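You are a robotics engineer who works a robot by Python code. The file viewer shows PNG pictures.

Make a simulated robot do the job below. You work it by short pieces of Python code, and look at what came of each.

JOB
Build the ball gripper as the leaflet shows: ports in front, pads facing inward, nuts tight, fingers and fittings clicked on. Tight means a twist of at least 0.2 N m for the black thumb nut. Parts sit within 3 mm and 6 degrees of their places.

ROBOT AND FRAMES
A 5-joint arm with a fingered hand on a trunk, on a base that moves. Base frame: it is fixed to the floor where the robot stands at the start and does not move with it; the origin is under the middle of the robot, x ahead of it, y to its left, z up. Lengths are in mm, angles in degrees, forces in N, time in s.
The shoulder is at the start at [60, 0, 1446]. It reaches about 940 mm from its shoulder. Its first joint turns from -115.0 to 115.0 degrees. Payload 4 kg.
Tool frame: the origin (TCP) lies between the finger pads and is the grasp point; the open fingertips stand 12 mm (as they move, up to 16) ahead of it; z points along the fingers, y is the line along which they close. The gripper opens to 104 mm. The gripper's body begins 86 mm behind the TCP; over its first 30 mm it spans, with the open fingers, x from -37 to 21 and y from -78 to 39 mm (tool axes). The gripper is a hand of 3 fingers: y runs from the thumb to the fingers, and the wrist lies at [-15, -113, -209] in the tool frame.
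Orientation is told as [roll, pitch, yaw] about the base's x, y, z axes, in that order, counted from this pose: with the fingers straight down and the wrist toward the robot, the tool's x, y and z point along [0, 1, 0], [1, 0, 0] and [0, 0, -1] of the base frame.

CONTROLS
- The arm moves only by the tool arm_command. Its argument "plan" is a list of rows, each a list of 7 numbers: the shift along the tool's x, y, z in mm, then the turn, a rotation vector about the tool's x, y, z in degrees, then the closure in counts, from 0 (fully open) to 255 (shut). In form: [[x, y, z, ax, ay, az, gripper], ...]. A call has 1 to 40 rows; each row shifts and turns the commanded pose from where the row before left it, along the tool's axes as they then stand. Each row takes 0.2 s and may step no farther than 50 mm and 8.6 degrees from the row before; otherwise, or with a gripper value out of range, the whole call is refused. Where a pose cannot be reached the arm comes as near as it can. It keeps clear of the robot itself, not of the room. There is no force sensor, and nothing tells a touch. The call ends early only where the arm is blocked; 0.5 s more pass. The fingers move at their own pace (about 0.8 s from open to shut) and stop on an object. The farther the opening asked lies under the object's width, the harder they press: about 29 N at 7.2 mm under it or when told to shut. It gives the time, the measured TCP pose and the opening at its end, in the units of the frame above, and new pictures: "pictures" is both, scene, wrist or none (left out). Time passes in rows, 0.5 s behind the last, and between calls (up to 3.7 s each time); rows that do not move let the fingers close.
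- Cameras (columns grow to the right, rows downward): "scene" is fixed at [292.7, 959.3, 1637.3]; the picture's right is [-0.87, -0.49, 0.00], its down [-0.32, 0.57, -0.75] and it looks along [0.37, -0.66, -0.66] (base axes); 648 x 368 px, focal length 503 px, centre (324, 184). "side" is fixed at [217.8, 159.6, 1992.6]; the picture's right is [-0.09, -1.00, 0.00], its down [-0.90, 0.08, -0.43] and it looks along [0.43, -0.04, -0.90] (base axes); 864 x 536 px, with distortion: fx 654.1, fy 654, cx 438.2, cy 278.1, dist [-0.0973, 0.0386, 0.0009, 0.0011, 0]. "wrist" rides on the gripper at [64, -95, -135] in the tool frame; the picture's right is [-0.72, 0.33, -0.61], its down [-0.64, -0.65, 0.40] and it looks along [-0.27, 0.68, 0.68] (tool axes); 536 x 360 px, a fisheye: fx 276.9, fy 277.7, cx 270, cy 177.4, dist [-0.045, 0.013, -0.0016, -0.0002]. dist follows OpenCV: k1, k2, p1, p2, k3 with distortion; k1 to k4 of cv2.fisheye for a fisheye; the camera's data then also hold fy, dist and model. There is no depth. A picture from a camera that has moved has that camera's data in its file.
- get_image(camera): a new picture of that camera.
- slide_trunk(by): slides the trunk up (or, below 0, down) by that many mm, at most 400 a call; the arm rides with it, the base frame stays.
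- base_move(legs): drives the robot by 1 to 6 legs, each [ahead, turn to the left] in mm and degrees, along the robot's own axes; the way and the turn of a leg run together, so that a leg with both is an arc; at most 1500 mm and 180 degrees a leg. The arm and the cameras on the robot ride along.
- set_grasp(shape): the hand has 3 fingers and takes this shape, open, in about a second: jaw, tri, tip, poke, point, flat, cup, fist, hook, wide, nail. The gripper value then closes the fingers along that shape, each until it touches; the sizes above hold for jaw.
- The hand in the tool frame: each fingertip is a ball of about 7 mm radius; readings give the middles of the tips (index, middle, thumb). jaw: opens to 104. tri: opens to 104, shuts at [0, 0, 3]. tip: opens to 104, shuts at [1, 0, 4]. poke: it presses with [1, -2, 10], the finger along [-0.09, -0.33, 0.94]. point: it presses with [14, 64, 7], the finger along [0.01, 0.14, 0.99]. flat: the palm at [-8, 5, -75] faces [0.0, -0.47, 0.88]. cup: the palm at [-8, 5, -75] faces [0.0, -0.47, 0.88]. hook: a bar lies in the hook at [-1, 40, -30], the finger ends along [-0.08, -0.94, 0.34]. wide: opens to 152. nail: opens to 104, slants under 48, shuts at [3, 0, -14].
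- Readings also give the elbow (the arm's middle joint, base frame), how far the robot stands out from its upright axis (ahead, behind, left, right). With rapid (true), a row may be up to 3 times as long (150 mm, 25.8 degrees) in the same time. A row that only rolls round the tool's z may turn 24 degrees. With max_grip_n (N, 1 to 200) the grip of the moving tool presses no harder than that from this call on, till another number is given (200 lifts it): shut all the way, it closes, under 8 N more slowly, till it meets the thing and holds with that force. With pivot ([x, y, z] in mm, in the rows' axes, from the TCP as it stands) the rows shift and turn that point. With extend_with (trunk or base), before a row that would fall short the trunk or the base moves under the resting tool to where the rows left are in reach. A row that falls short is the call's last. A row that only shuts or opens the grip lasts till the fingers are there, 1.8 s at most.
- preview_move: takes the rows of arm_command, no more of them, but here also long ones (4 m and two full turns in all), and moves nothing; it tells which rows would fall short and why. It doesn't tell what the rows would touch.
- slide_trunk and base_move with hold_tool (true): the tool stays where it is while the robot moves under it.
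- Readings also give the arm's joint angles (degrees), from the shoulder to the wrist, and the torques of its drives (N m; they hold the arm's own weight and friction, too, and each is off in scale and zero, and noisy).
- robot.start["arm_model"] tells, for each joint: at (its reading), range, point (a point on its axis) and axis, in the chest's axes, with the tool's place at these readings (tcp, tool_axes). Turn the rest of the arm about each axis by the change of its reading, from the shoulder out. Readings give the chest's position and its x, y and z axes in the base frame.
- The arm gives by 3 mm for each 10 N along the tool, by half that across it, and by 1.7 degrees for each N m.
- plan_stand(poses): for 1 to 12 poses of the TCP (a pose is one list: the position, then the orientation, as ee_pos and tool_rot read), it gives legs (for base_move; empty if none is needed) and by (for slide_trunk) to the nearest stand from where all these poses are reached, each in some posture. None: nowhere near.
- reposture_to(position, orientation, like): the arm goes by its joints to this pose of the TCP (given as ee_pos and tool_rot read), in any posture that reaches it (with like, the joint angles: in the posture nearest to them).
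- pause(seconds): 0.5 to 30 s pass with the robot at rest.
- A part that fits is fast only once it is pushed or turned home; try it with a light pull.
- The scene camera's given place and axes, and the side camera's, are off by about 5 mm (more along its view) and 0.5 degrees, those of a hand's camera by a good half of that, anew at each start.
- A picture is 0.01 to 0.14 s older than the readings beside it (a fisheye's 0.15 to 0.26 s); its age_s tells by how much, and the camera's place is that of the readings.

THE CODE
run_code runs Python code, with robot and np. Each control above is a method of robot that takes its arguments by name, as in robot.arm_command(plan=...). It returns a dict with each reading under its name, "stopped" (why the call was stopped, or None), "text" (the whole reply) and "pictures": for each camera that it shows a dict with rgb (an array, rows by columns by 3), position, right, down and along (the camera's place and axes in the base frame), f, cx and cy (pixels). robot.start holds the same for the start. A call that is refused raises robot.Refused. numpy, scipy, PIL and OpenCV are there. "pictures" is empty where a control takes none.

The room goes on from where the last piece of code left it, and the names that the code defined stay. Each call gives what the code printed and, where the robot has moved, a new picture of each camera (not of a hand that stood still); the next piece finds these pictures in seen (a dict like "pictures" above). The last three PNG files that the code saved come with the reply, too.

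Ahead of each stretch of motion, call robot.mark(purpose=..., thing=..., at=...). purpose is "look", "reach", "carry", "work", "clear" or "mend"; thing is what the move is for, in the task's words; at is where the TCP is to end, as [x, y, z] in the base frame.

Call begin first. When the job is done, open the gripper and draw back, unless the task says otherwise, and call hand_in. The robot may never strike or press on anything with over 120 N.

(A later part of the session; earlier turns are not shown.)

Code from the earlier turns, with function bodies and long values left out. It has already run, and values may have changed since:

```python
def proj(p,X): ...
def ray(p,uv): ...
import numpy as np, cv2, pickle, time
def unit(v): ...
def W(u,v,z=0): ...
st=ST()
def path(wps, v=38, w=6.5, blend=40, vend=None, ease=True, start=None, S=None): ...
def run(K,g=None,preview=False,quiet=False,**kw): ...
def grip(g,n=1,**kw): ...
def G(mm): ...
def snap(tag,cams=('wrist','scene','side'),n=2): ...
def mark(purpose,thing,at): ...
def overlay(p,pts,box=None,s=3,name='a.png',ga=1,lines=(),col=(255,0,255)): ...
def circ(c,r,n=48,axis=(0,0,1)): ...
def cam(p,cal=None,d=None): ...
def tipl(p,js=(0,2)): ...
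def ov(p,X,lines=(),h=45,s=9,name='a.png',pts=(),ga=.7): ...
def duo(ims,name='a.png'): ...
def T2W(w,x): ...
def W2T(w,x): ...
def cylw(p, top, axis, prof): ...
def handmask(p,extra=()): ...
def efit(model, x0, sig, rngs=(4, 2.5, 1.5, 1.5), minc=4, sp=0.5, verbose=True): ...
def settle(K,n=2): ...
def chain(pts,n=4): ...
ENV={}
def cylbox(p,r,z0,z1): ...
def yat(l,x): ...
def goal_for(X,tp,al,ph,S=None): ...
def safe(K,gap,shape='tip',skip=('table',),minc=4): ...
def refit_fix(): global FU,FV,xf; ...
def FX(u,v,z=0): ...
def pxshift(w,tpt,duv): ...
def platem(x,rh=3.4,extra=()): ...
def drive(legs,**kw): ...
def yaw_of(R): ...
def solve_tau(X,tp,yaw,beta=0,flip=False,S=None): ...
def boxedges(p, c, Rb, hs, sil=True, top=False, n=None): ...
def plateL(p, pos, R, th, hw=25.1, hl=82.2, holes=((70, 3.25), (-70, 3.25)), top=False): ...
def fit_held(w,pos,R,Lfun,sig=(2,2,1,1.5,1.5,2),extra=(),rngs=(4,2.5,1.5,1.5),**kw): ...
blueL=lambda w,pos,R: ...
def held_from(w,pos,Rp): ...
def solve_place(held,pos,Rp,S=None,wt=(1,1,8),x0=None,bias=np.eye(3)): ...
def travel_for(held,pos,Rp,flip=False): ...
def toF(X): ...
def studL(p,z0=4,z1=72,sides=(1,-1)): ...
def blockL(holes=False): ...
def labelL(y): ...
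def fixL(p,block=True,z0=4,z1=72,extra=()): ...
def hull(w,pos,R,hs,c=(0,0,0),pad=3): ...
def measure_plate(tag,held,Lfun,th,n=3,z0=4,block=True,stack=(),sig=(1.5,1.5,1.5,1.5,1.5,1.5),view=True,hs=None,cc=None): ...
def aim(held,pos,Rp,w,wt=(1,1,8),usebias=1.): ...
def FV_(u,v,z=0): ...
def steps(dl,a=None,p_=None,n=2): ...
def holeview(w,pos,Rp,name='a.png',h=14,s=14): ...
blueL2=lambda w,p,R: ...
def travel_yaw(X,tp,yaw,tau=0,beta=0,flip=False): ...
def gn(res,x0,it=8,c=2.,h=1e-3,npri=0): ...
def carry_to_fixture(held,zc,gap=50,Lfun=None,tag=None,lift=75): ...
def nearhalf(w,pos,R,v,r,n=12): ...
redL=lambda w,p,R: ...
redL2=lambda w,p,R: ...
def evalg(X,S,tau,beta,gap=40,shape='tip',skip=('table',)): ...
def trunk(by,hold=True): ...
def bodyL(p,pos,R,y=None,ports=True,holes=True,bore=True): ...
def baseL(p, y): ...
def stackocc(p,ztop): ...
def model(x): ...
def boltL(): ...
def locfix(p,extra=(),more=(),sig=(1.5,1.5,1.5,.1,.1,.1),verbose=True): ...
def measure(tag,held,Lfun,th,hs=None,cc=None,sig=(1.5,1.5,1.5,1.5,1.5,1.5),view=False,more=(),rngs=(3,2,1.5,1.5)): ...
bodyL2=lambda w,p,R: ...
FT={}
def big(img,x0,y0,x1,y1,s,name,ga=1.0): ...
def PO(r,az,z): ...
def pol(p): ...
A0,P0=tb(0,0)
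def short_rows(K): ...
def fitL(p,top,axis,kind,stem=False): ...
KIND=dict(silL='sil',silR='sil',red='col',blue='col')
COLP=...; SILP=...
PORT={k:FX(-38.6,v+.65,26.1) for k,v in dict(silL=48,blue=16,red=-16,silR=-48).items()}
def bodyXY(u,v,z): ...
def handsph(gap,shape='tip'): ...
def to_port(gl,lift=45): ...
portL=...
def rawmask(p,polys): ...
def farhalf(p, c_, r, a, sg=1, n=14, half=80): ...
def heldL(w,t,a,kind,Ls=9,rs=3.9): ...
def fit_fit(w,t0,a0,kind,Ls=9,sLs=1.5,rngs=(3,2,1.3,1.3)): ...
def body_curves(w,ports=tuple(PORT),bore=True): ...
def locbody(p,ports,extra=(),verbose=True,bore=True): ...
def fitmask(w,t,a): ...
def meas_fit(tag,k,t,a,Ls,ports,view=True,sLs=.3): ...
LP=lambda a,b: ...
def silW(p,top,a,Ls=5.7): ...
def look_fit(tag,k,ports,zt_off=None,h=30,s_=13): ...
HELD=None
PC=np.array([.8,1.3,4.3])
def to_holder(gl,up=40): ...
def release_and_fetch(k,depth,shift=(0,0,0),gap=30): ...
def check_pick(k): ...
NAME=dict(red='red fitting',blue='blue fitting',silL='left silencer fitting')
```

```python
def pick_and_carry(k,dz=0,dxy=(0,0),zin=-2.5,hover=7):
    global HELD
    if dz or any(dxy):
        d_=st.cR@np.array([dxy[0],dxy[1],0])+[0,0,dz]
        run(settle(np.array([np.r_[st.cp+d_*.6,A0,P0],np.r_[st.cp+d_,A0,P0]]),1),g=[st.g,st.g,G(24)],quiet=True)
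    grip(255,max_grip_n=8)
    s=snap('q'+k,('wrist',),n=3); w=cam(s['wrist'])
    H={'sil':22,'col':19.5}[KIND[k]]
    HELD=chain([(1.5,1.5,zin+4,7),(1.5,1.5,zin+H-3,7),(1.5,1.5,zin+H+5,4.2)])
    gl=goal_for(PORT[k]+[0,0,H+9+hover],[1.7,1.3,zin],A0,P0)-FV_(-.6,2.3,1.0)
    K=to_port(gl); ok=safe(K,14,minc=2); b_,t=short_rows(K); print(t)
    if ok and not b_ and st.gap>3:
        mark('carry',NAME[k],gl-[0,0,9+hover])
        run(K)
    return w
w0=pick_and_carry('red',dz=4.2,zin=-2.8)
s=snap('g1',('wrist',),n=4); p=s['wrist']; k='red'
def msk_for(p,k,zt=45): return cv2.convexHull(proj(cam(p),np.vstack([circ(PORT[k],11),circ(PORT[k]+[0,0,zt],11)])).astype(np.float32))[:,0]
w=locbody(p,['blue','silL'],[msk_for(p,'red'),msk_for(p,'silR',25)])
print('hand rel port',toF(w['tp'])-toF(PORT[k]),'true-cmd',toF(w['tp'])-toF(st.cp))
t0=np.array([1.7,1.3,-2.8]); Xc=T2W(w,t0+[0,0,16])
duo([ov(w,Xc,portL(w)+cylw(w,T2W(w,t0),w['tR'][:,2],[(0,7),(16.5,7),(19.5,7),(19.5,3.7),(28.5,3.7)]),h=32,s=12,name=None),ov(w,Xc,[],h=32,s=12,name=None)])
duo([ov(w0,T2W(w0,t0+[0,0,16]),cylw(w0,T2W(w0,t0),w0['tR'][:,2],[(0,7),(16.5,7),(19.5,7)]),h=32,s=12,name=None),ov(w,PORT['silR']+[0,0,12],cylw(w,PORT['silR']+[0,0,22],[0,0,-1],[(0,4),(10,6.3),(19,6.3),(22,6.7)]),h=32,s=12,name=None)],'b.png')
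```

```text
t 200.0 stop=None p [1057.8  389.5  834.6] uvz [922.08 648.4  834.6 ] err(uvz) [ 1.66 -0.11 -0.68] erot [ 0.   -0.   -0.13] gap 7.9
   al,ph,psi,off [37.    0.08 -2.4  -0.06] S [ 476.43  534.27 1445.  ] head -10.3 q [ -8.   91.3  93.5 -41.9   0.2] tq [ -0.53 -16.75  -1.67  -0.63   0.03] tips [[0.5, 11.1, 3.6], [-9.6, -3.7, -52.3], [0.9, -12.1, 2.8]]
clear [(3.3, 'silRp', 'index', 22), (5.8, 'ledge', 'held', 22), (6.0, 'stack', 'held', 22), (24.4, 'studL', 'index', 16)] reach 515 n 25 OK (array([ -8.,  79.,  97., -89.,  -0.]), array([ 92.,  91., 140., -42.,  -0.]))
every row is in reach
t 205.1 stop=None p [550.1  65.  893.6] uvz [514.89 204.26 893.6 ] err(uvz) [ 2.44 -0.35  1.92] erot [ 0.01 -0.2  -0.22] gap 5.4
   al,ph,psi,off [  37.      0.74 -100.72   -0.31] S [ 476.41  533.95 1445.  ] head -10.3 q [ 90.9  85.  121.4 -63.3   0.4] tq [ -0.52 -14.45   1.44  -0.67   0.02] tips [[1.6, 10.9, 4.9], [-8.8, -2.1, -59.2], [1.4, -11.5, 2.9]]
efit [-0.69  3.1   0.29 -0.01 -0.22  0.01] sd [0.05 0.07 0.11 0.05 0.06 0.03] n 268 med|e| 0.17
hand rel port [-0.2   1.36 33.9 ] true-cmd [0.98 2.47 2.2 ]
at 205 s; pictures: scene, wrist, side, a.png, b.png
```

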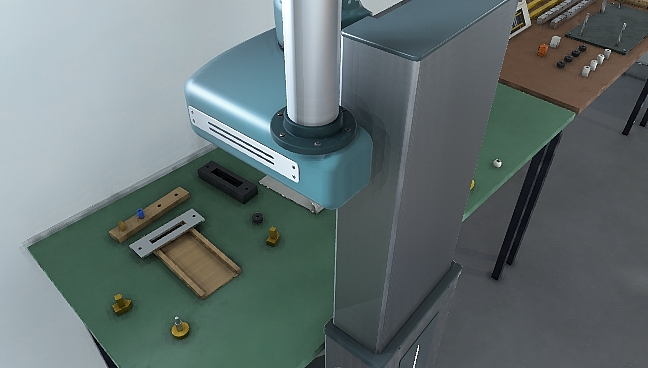

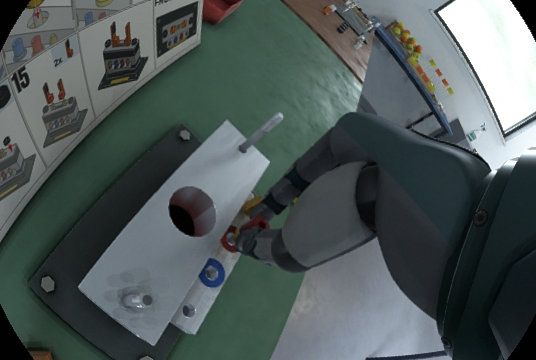

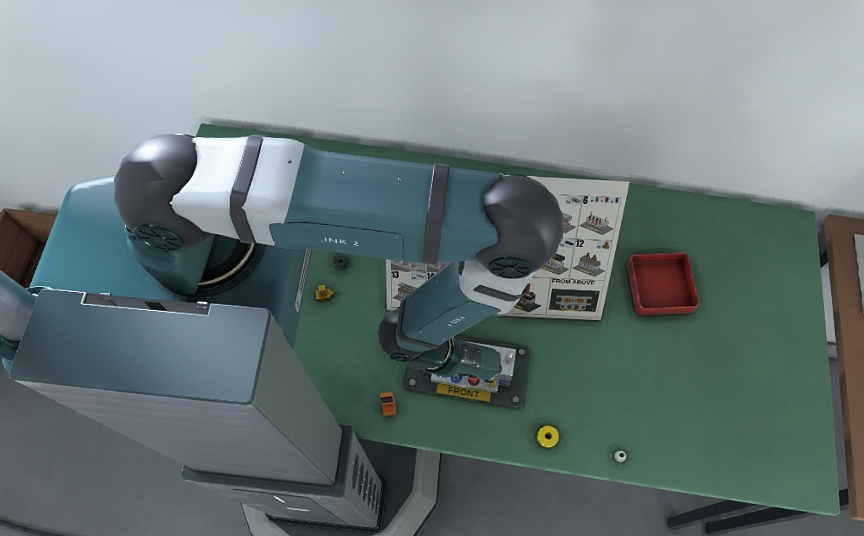

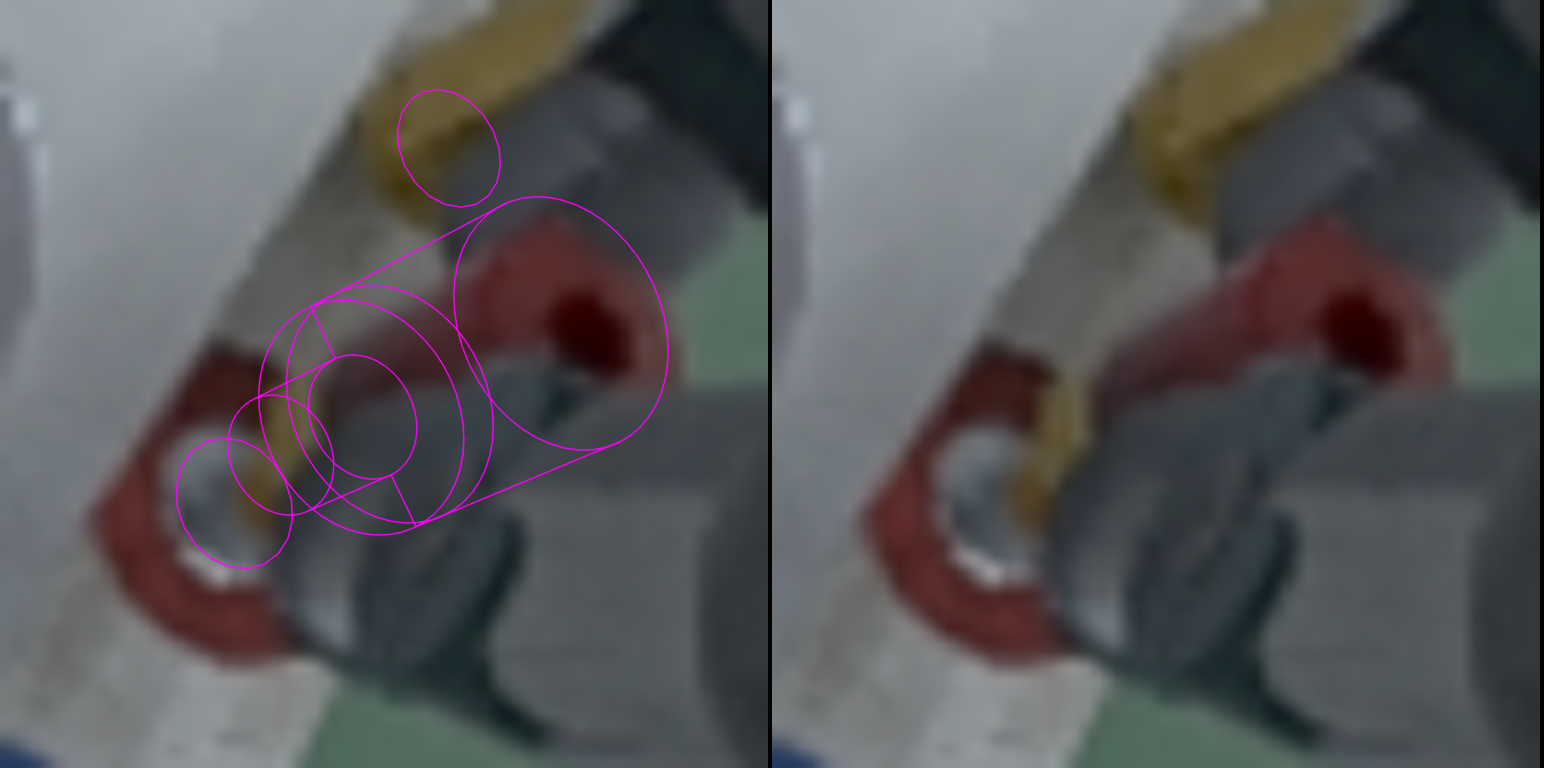

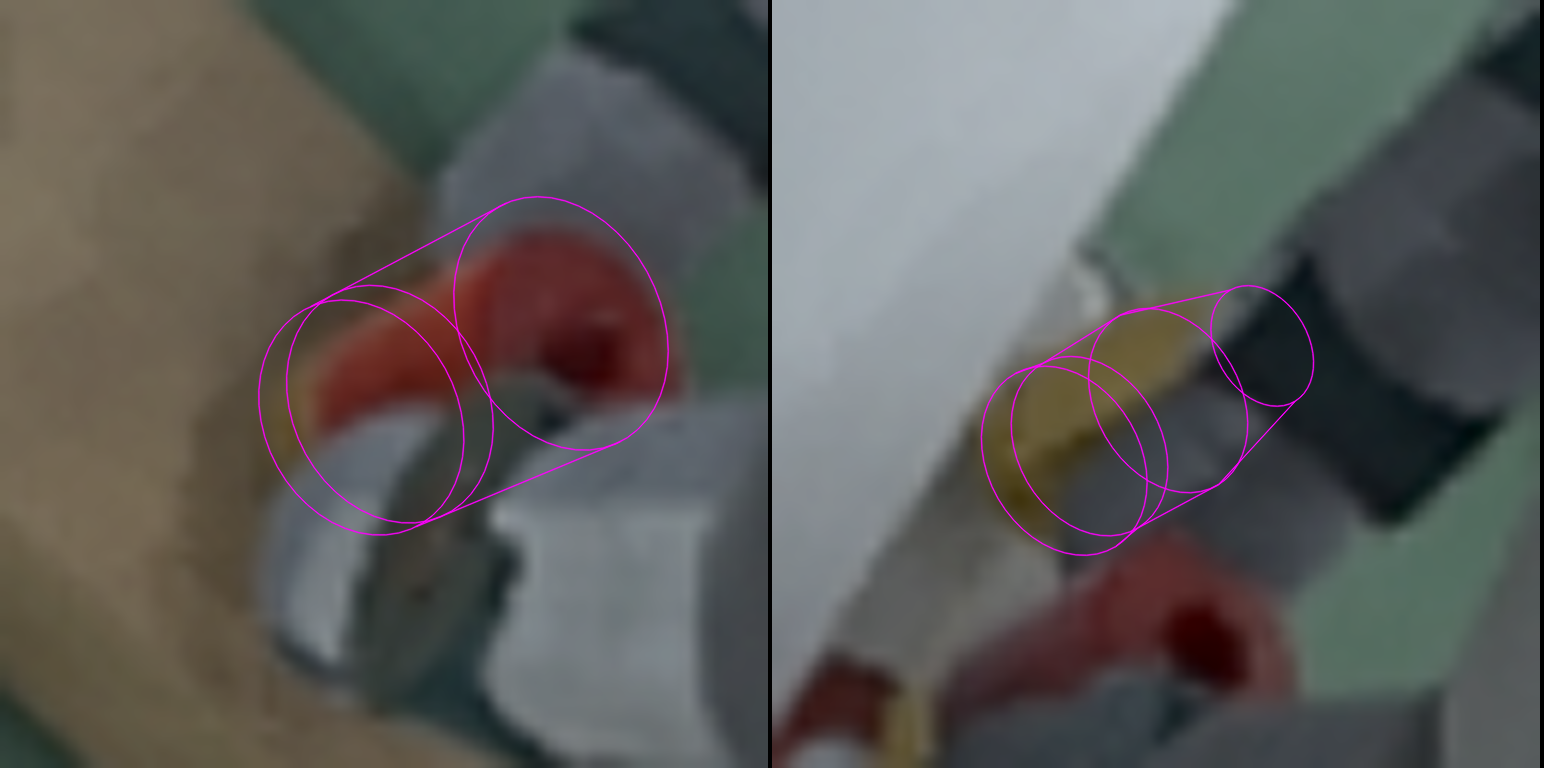

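```python
q_=proj(w,Xc)[0]; cp_=lambda x,y:np.array([x,y])/12+q_-32
def tool_at(w,uv,z):
    d=w['tR'].T@ray(w,uv); o=W2T(w,w['position']); return o+d*(z-o[2])/d[2]
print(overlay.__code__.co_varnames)
print('top hole in tool',[tool_at(w,cp_(592,338),z).round(1) for z in (-4,-2.8,-1.5)],'at pick',tool_at(w0,cp_(585,352),-2.8).round(1))
ims=[]
a=w['rgb'][222:250,220:248].astype(float); up=cv2.resize(a,None,fx=28,fy=28,interpolation=cv2.INTER_CUBIC)
im=np.clip((up-25)*2.,0,255).astype(np.uint8); im2=im.copy()
def stemL(w,tip,a=(0,0,1)):
    tw=T2W(w,tip); aw=w['tR']@unit(a); return cylw(w,tw,-aw,[(0,3.1),(1,3.9),(9,3.9),(9,6.8),(12,6.8)])
tip0=np.array([-.6,-.4,26.3])
for L in stemL(w,tip0): cv2.polylines(im2,[((proj(w,L)-[220,222]+.5)*28).round().astype(np.int32)],False,(255,0,255),1)
duo([im,im2])
```

```text
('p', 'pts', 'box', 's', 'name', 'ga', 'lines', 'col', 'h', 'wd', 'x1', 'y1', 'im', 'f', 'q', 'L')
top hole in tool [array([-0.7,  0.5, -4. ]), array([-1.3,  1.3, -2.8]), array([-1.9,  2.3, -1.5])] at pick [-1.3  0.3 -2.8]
at 205 s; pictures: a.png
```

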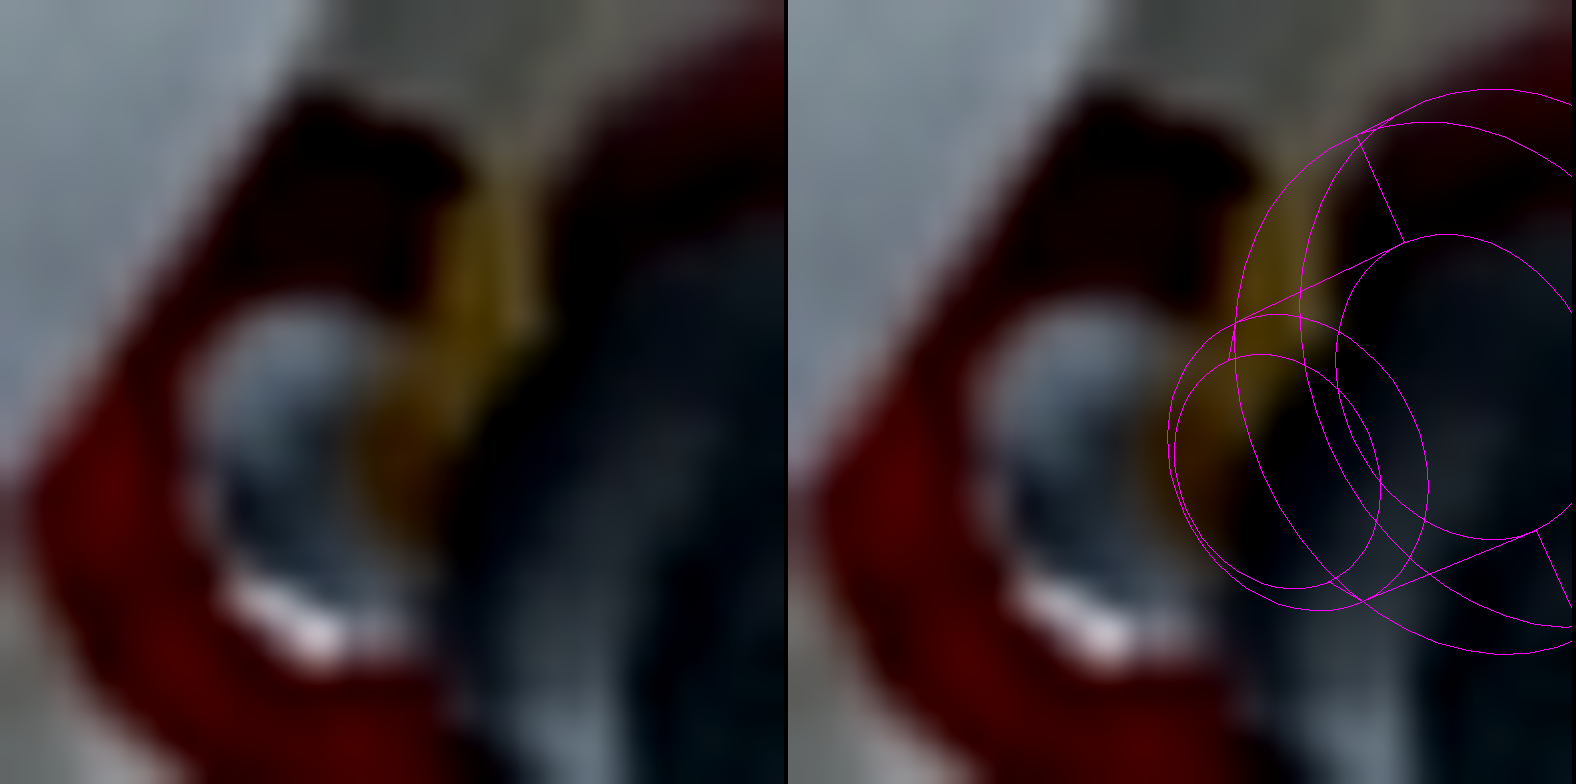

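```python
def look2(tag,k,ports,tip,others=(),top=None):
    s=snap(tag,('wrist',),n=4); p=s['wrist']
    w=locbody(p,ports,[msk_for(p,k,40)]+[msk_for(p,o,25) for o in others],verbose=False)
    e=toF(T2W(w,tip))-toF(PORT[k])
    print('hand rel port',toF(w['tp'])-toF(PORT[k]),'tip rel port',e,'true-cmd',toF(w['tp'])-toF(st.cp),'tq6',st.tq[5])
    Xc=PORT[k]+[0,0,12]; H={'sil':22,'col':19.5}[KIND[k]]
    seat=cylw(w,PORT[k]+[0,0,H],[0,0,-1],[(0,4),(10,6.3),(22,6.7)] if KIND[k]=='sil' else [(0,2.7),(0,7),(H,7)])
    duo([ov(w,Xc,[circ(PORT[k],4.17)]+(stemL(w,tip)[:2] if e[2]>-3 else seat),h=28,s=14,name=None,ga=.6),ov(w,Xc,[],h=28,s=14,name=None,ga=.6)])
    return w,e
tip0=np.array([.1,-1.2,26.3])
run(steps([(0,-1.8,-2.5),(0,-2.8,-5),(0,-2.8,-7.5),(0,-2.8,-10)],n=2))
w,e=look2('g2','red',['blue','silL'],tip0,['silR'])
```

```text
t 206.4 stop=None p [548.6  64.3 884.3] uvz [513.62 203.2  884.3 ] err(uvz) [1.17 1.39 2.62] erot [ 0.01 -0.19 -0.29] gap 4.6
   al,ph,psi,off [  37.      0.59 -101.01   -0.19] S [ 476.38  534.05 1445.  ] head -10.3 q [ 90.9  86.5 119.4 -62.8   0.3] tq [ -0.53 -14.46   1.55  -0.72   0.09] tips [[1.6, 10.9, 4.9], [-8.8, -2.1, -59.2], [0.2, -11.9, 3.1]]
hand rel port [-0.4  -1.62 23.25] tip rel port [-0.21 -0.41 -3.04] true-cmd [0.78 2.29 1.55] tq6 -0.72
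at 206 s; pictures: scene, wrist, side, a.png
```

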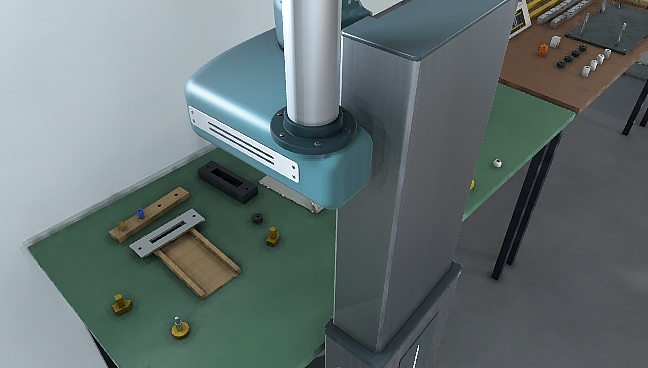

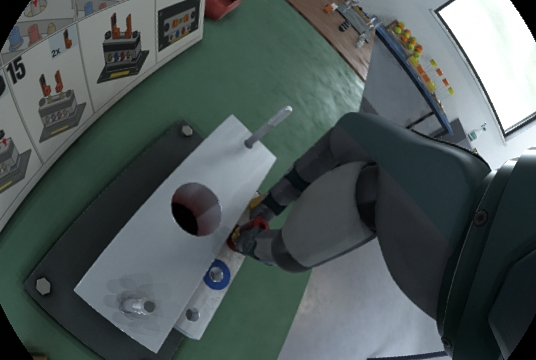

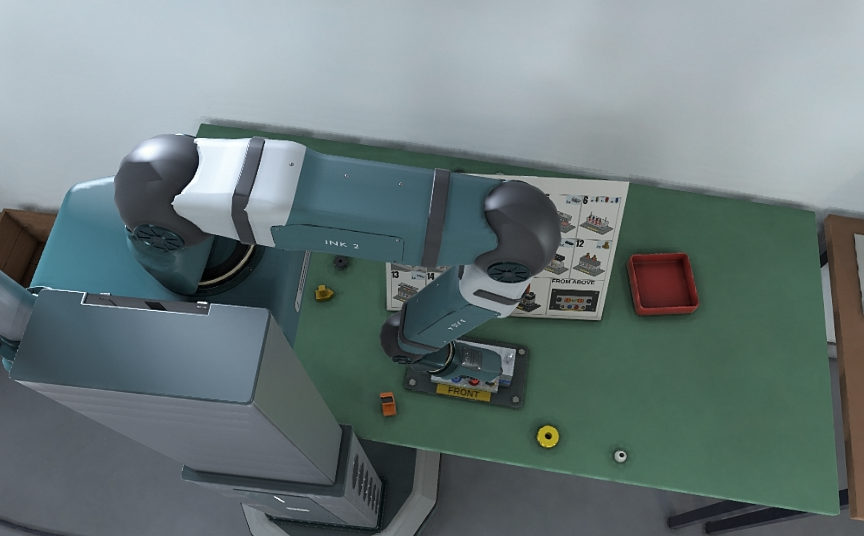

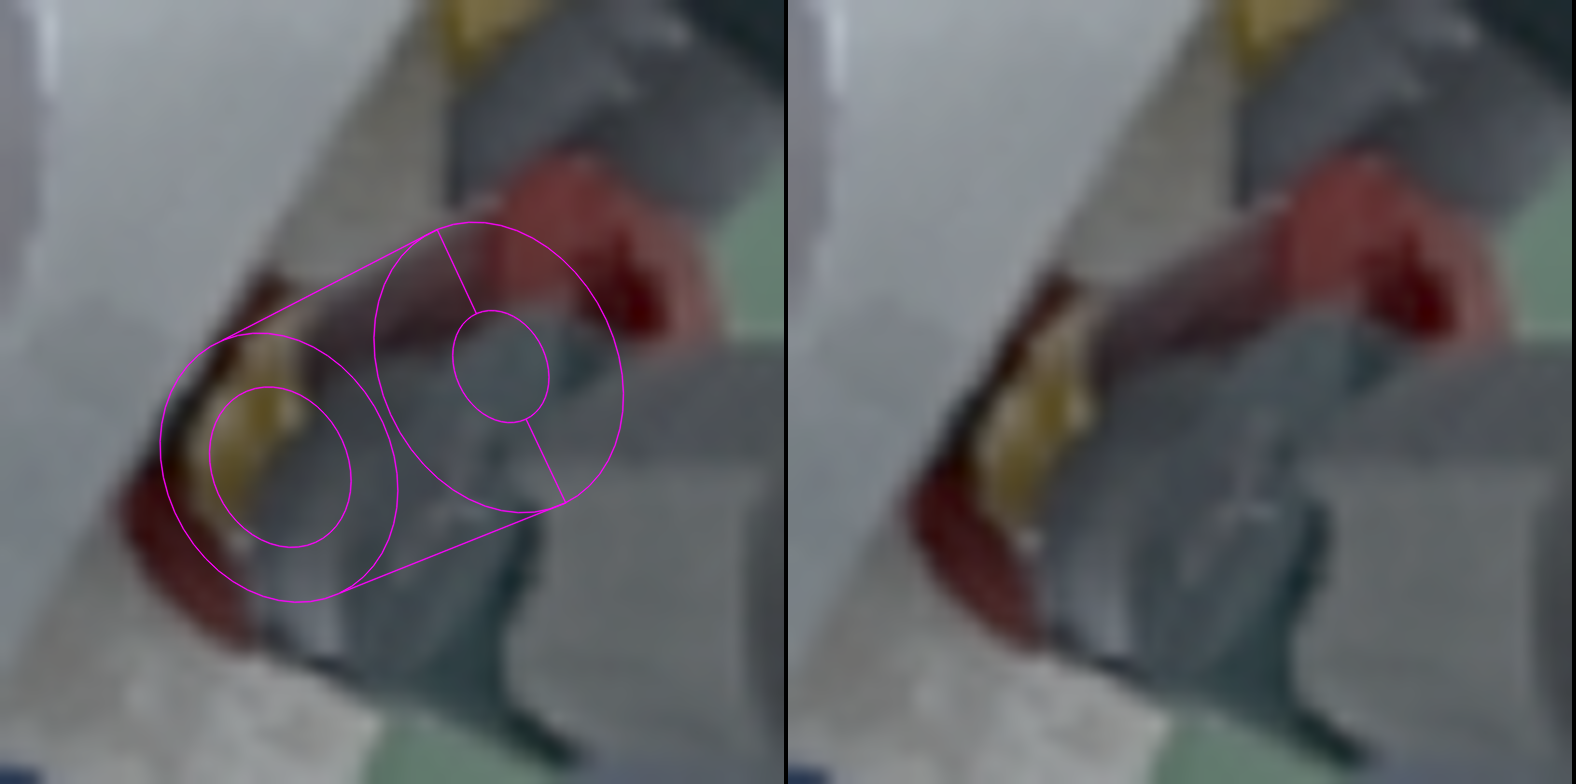

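```python
run(steps([(.5,1.5,-1.5),(1,2.8,-3.5),(1,2.8,-6)],n=0),quiet=True); print(st.tq[5])
mark('work','red fitting',st.cp+[0,0,-8])
run(steps([(0,0,-1),(0,.2,-3.5),(0,.4,-6),(0,.5,-8.5)],n=1),g=255,max_grip_n=20)
w,e=look2('g3','red',['blue','silL'],tip0,['silR'])
```

```text
-0.19
t 208.6 stop=None p [548.3  64.9 873. ] uvz [513.18 203.7  873.  ] err(uvz) [-0.28 -1.41  5.82] erot [ 0.   -0.    0.21] gap 6.3
   al,ph,psi,off [  37.     -0.63 -101.69    0.47] S [ 477.88  534.25 1444.99] head -10.3 q [ 90.9  88.5 117.7 -63.2  -0.2] tq [-0.13 -8.69  1.58  1.34 -0.18] tips [[0.7, 9.3, 3.1], [-8.8, -2.1, -59.2], [0.2, -11.9, 3.1]]
hand rel port [ 0.35  0.07 13.93] tip rel port [  0.45   1.2  -12.37] true-cmd [0.52 0.68 6.73] tq6 1.34
at 209 s; pictures: scene, wrist, side, a.png
```

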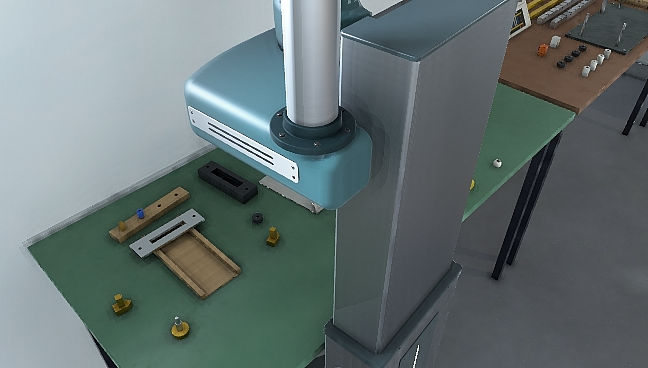

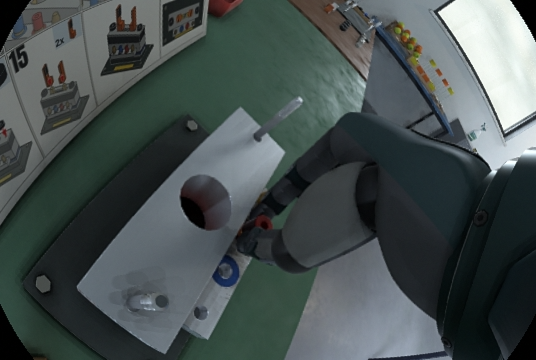

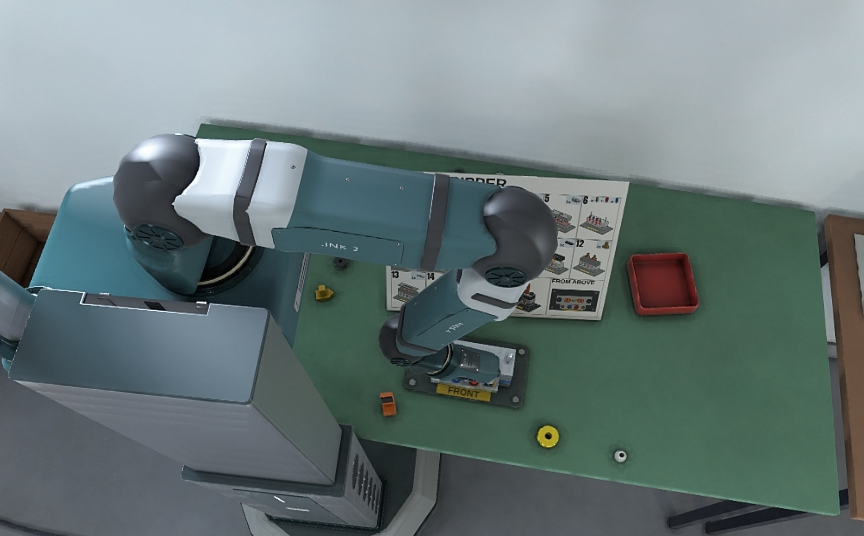

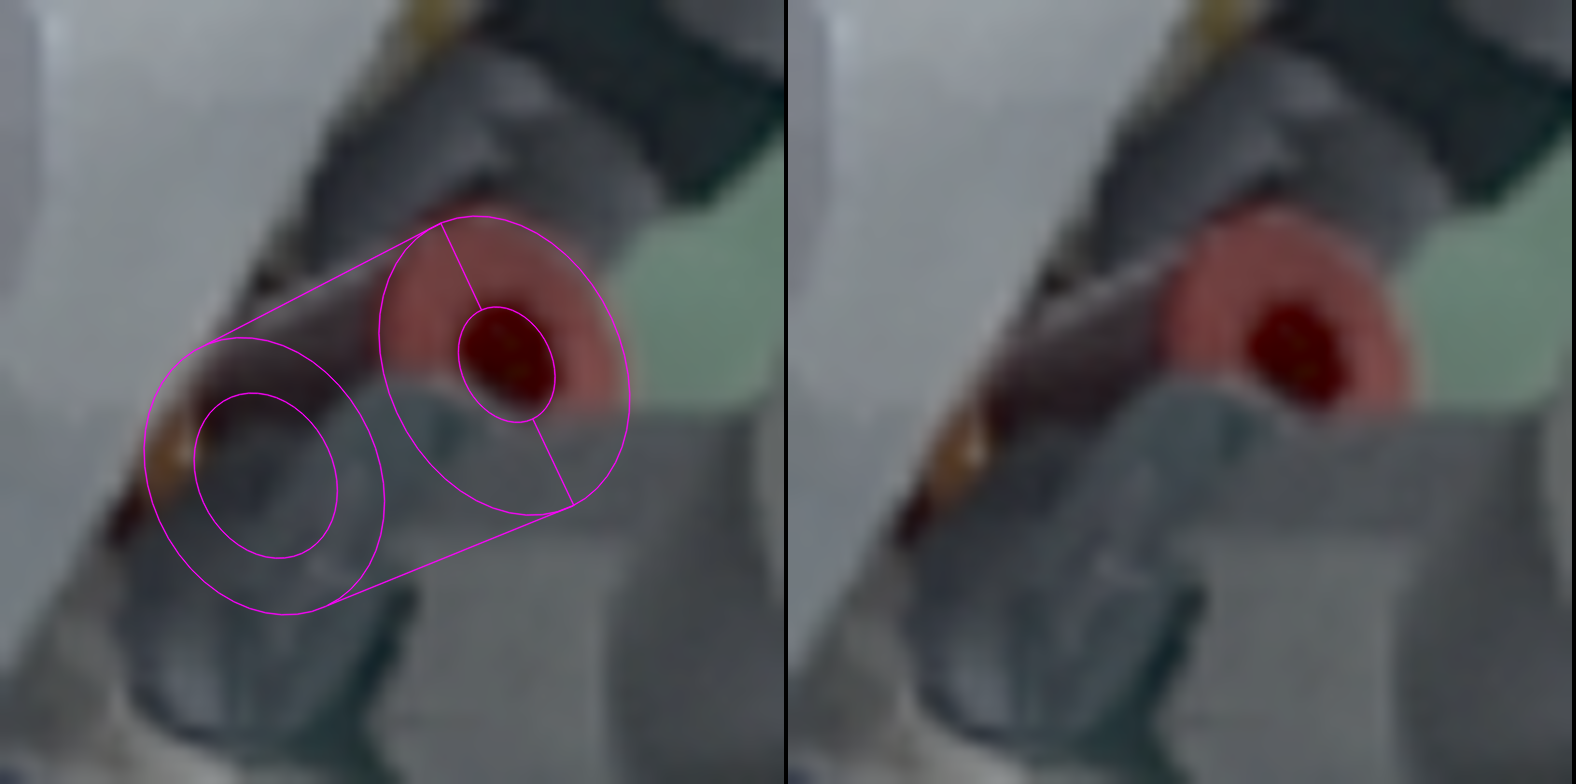

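```python
run(steps([(0,0,5),(0,0,9.5),(0,0,12),(0,0,13.5)],n=1),max_grip_n=12)
w,e=look2('g4','red',['blue','silL'],tip0,['silR'])
```

```text
t 209.8 stop=None p [548.3  66.2 882.4] uvz [512.84 204.96 882.4 ] err(uvz) [-0.61 -0.15  1.72] erot [0.1  0.02 0.08] gap 6.2
   al,ph,psi,off [  36.9     0.02 -100.83   -0.26] S [ 475.29  533.86 1445.21] head -10.3 q [ 90.9  86.9 119.4 -63.2  -0.3] tq [ -0.38 -13.33   1.89  -0.34   0.05] tips [[1.1, 11.1, 3.4], [-9.5, -3.1, -59.4], [0.8, -11.7, 2.5]]
hand rel port [-0.16  0.19 19.76] tip rel port [-0.17  1.43 -6.54] true-cmd [ 0.01  0.8  -0.94] tq6 -0.34
at 210 s; pictures: scene, wrist, side, a.png
```

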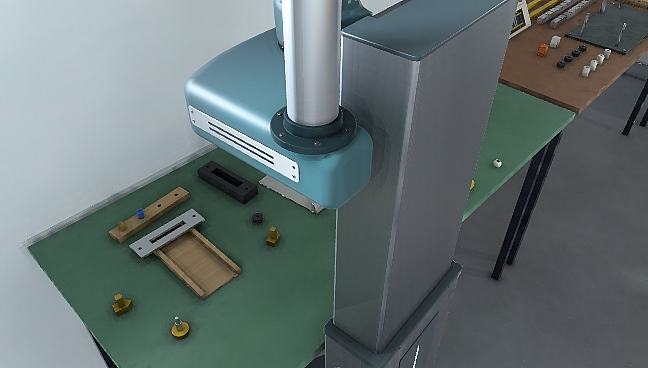

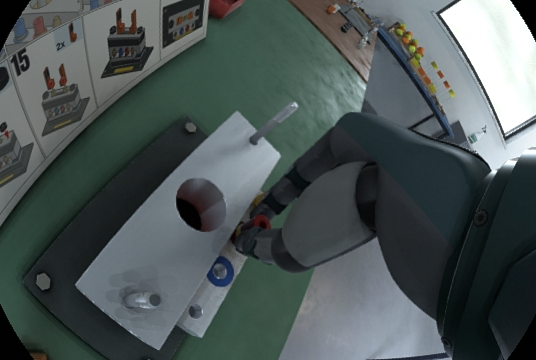

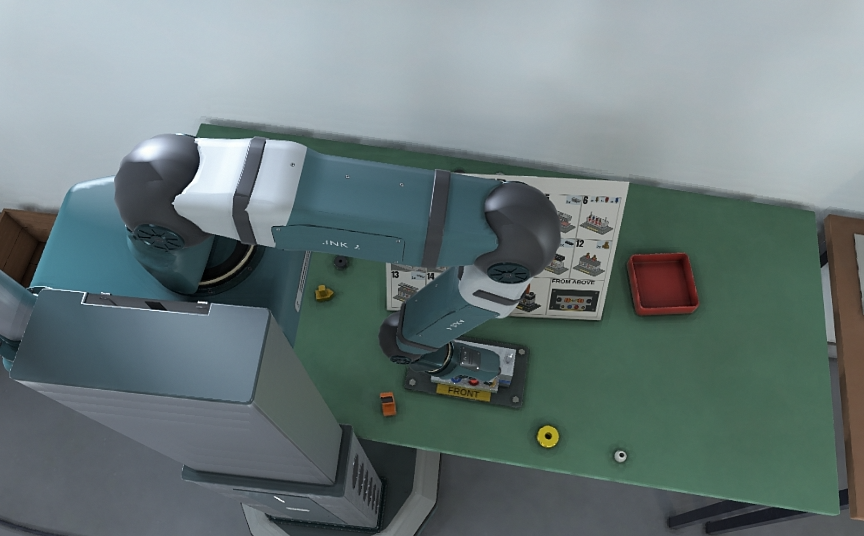

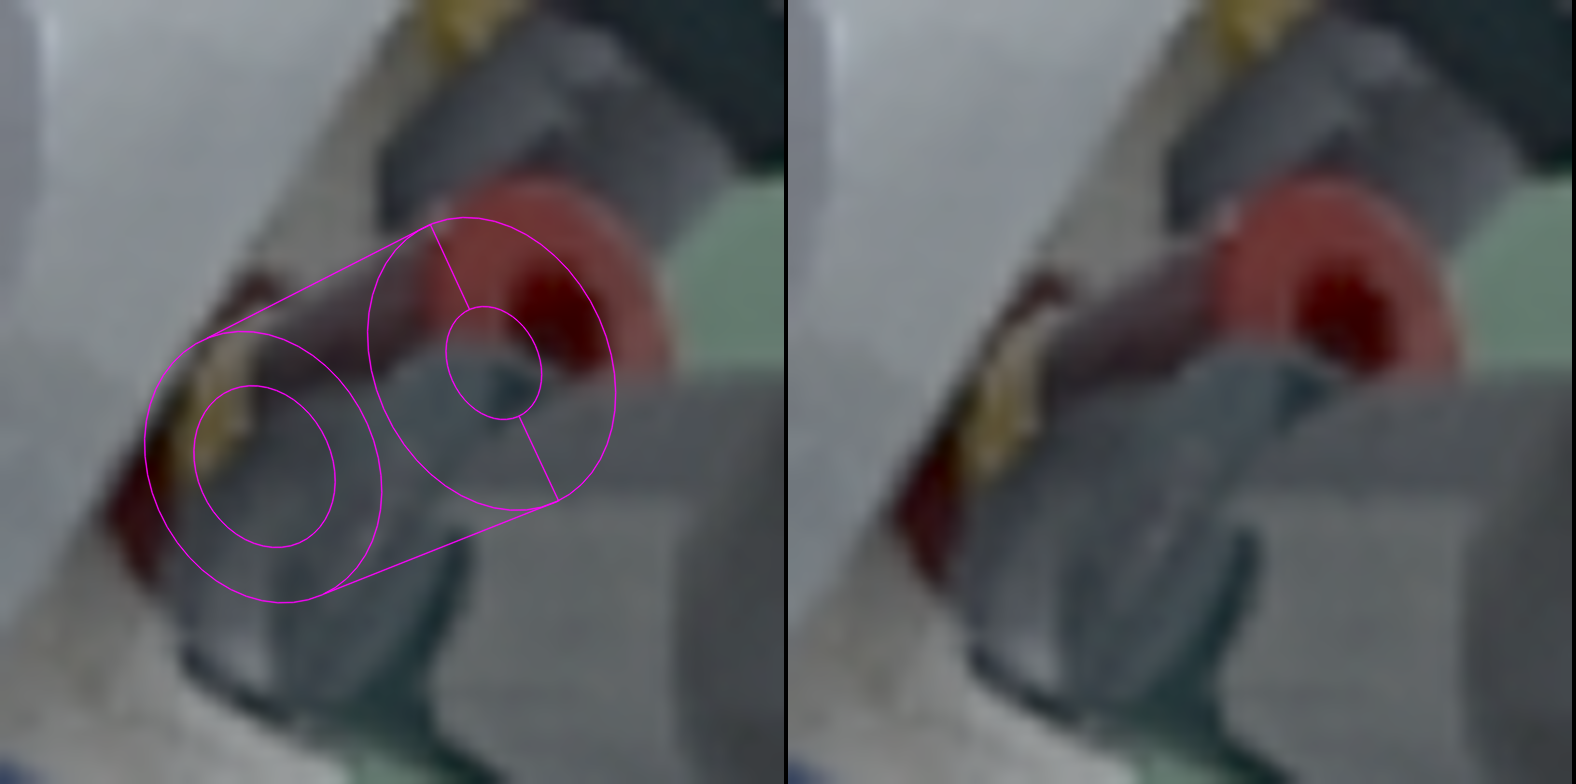

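```python
mark('mend','red fitting',st.cp+[0,0,-10])
run(steps([(0,.8,-.5),(0,1.2,-1)],n=1),g=G(19),max_grip_n=8)
w,e=look2('g5','red',['blue','silL'],tip0,['silR'])
```

```text
t 210.8 stop=None p [549.1  67.4 879.6] uvz [513.31 206.33 879.6 ] err(uvz) [-0.15  0.01 -0.08] erot [0.18 0.26 0.21] gap 19.3
   al,ph,psi,off [  36.8    -0.05 -100.88   -0.09] S [ 475.51  533.82 1445.1 ] head -10.3 q [ 90.8  87.3 119.3 -63.4  -0.2] tq [ -0.49 -14.28   1.42  -0.58   0.  ] tips [[0.3, 17.0, 4.1], [-8.7, -3.3, -52.5], [0.3, -18.0, 2.9]]
hand rel port [-0.07  3.03 19.84] tip rel port [-0.03  4.28 -6.45] true-cmd [0.1  2.44 0.14] tq6 -0.58
at 211 s; pictures: scene, wrist, side, a.png
```

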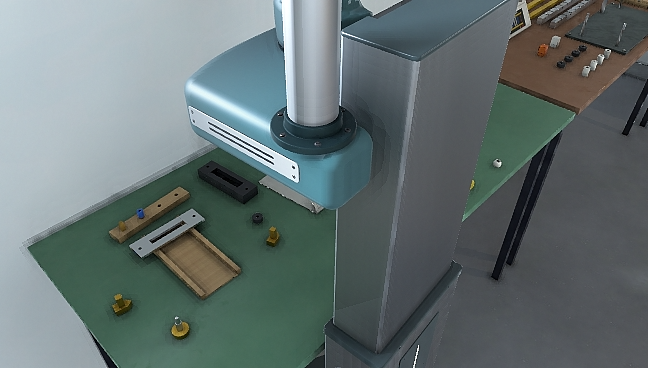

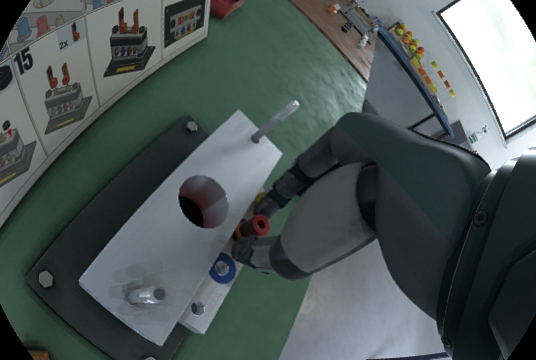

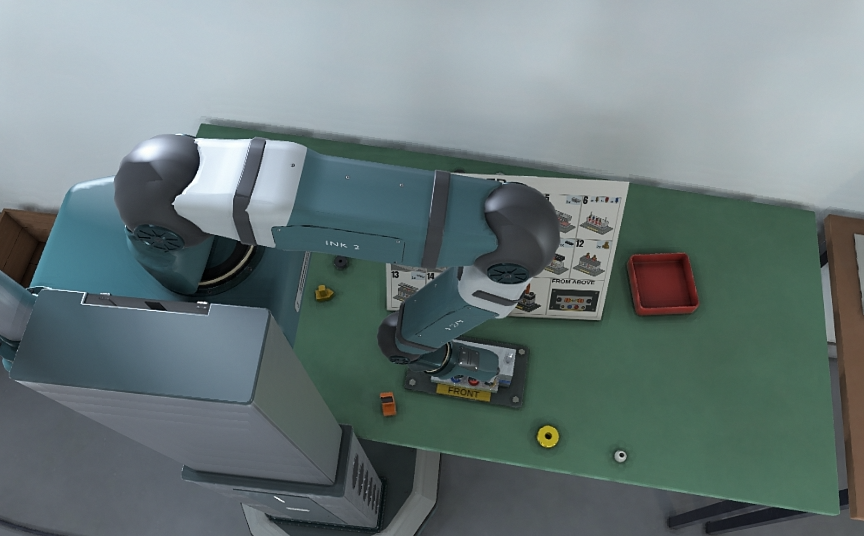

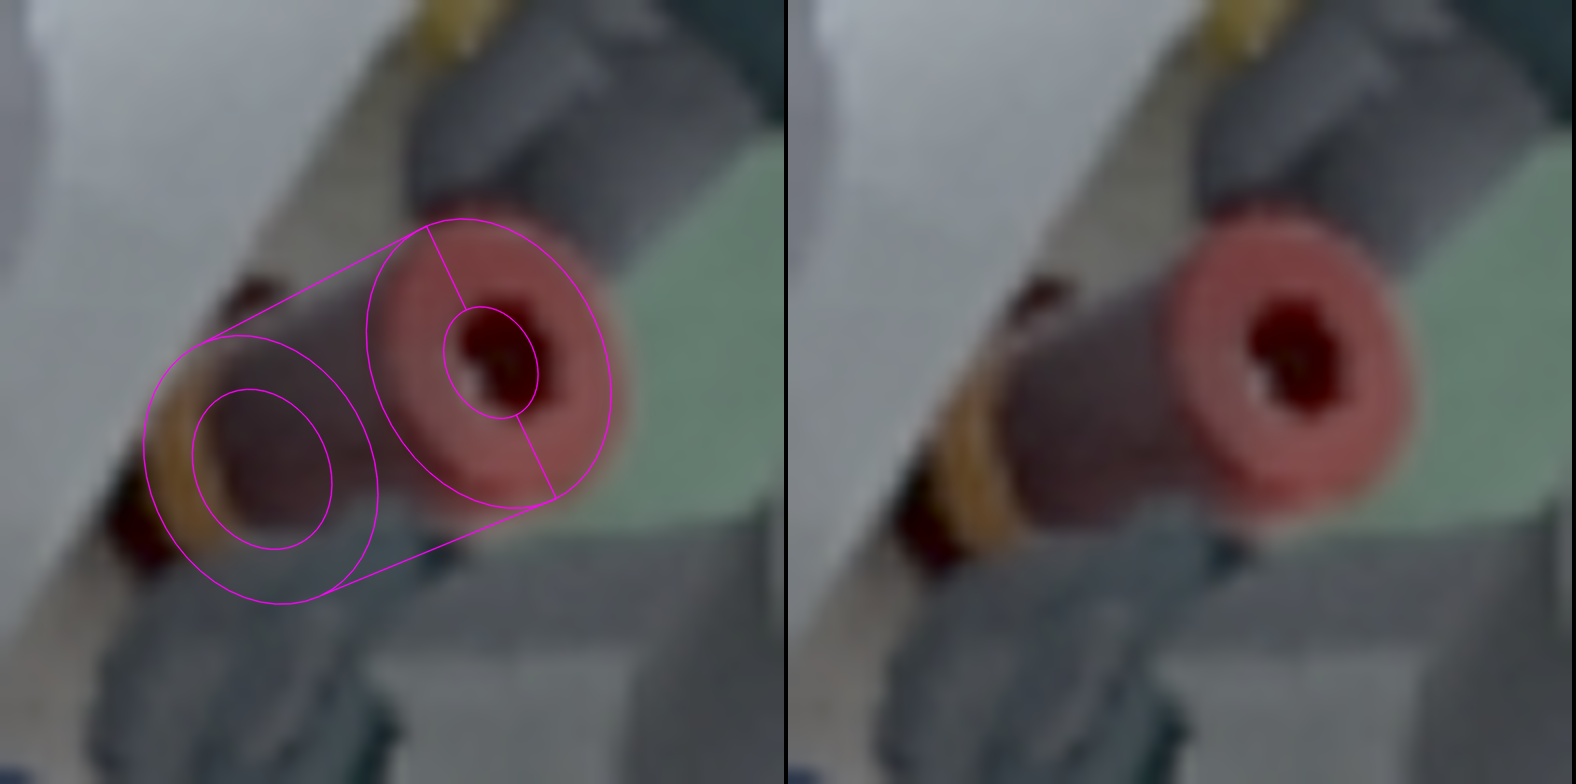

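```python
mark('work','red fitting',st.cp+[0,0,-9])
run(steps([(0,-1,1.5),(0,-1.5,2)],n=0),quiet=True)
grip(255,max_grip_n=24)
run(steps([(0,0,-3),(0,.2,-6.5),(0,.5,-10),(0,.8,-13)],n=1))
w,e=look2('g6','red',['blue','silL'],tip0,['silR'])
```

```text
t 212.7 stop=None p [550.1  65.1 880.6] uvz [514.86 204.36 880.6 ] err(uvz) [ 1.41 -0.45 -1.08] erot [0.08 0.23 0.23] gap 5.8
   al,ph,psi,off [  36.9     0.24 -100.52   -0.31] S [ 475.56  533.63 1445.1 ] head -10.3 q [ 90.8  87.1 119.2 -63.2  -0.2] tq [ -0.56 -12.98   2.34  -0.36   0.05] tips [[1.4, 10.1, 4.7], [-9.1, -3.6, -52.6], [0.4, -11.0, 3.2]]
t 213.9 stop=None p [550.2  65.3 877.3] uvz [514.91 204.58 877.3 ] err(uvz) [ 1.46 -1.03  8.62] erot [-0.31  0.09  0.11] gap 6.3
   al,ph,psi,off [  37.3    -0.05 -101.07    0.04] S [ 477.53  533.63 1445.22] head -10.3 q [ 90.7  88.1 118.3 -63.5  -0.1] tq [-0.86 -6.46  2.57  1.81 -0.14] tips [[1.4, 10.1, 4.7], [-7.7, -2.3, -58.1], [-0.6, -11.7, 3.0]]
hand rel port [ 0.26  0.83 16.27] tip rel port [  0.32   1.91 -10.03] true-cmd [0.44 0.94 7.57] tq6 1.81
at 214 s; pictures: scene, wrist, side, a.png
```

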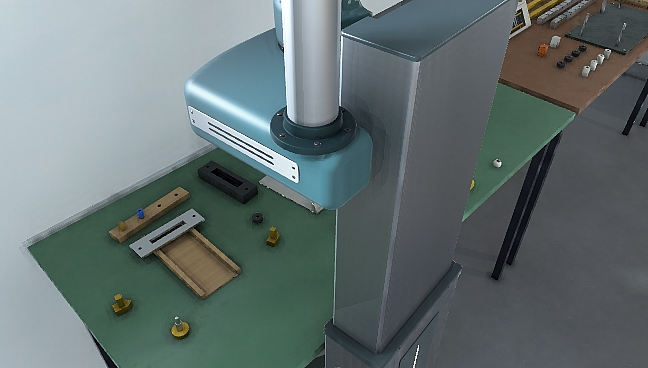

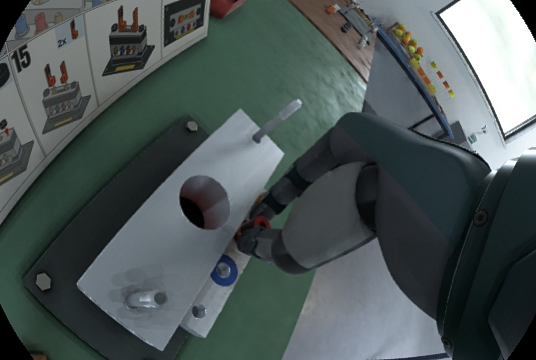

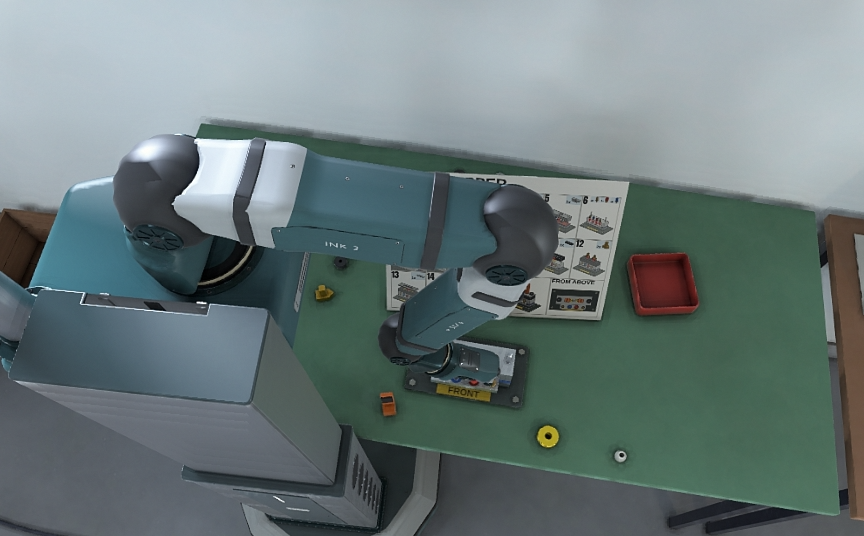

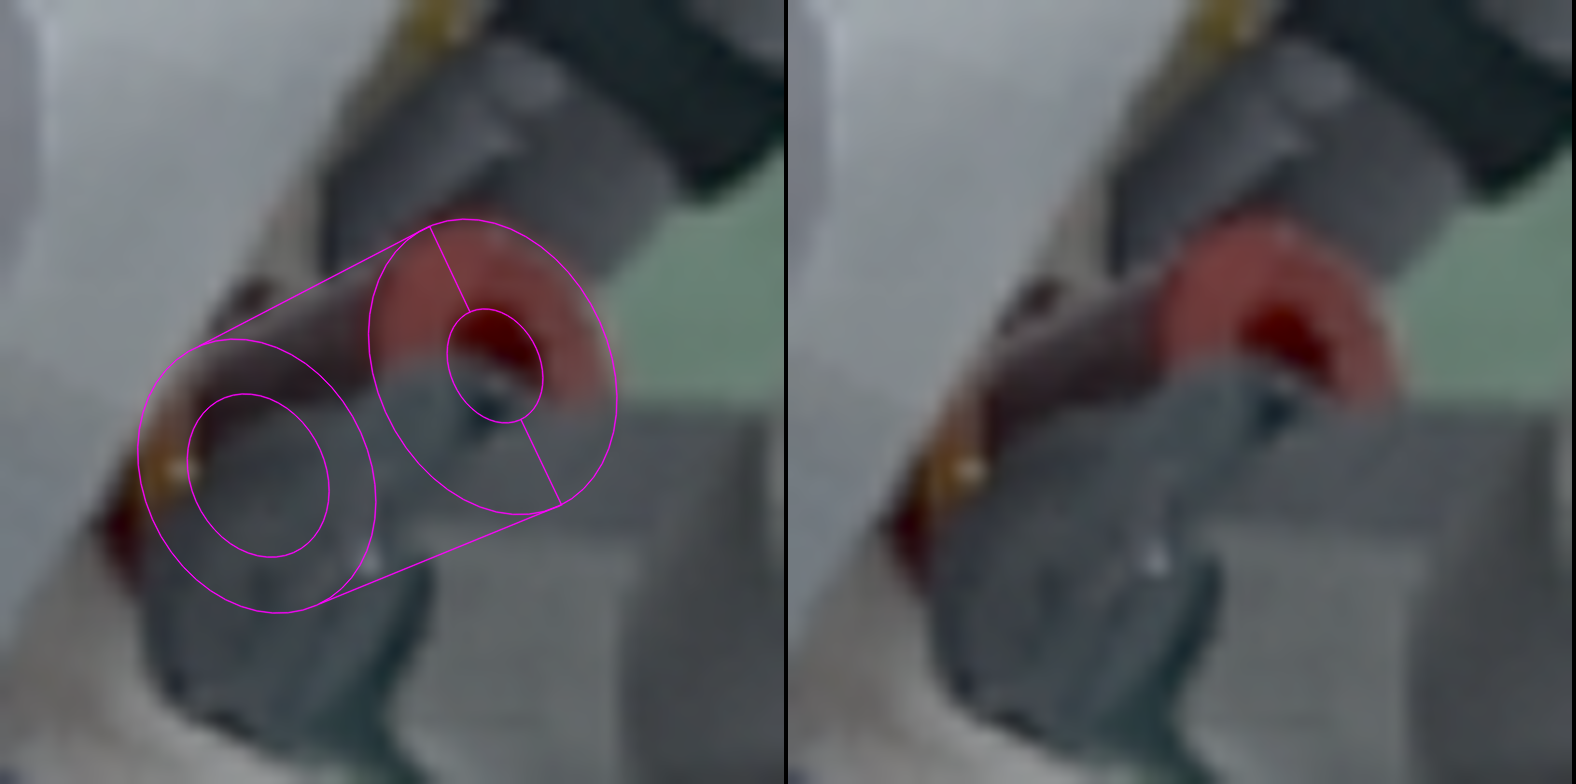

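```python
run(steps([(0,0,5),(0,0,9.5),(0,0,12),(0,0,13.5)],n=1),max_grip_n=12)
w,e=look2('g7','red',['blue','silL'],tip0,['silR'])
```

```text
t 215.3 stop=None p [549.9  67.8 880.4] uvz [513.98 206.92 880.4 ] err(uvz) [ 0.52  1.31 -1.78] erot [0.09 0.07 0.08] gap 6.2
   al,ph,psi,off [  36.9    -0.22 -101.13   -0.08] S [ 477.78  532.68 1445.48] head -10.3 q [ 90.9  87.1 119.3 -63.4  -0.3] tq [ -0.11 -13.5    3.31  -0.41  -0.04] tips [[2.1, 11.0, 4.7], [-8.6, -2.4, -59.6], [-0.4, -11.1, 2.7]]
hand rel port [-1.03  0.84 19.71] tip rel port [-0.9   2.02 -6.59] true-cmd [-0.85  0.95 -2.49] tq6 -0.41
at 215 s; pictures: scene, wrist, side, a.png
```

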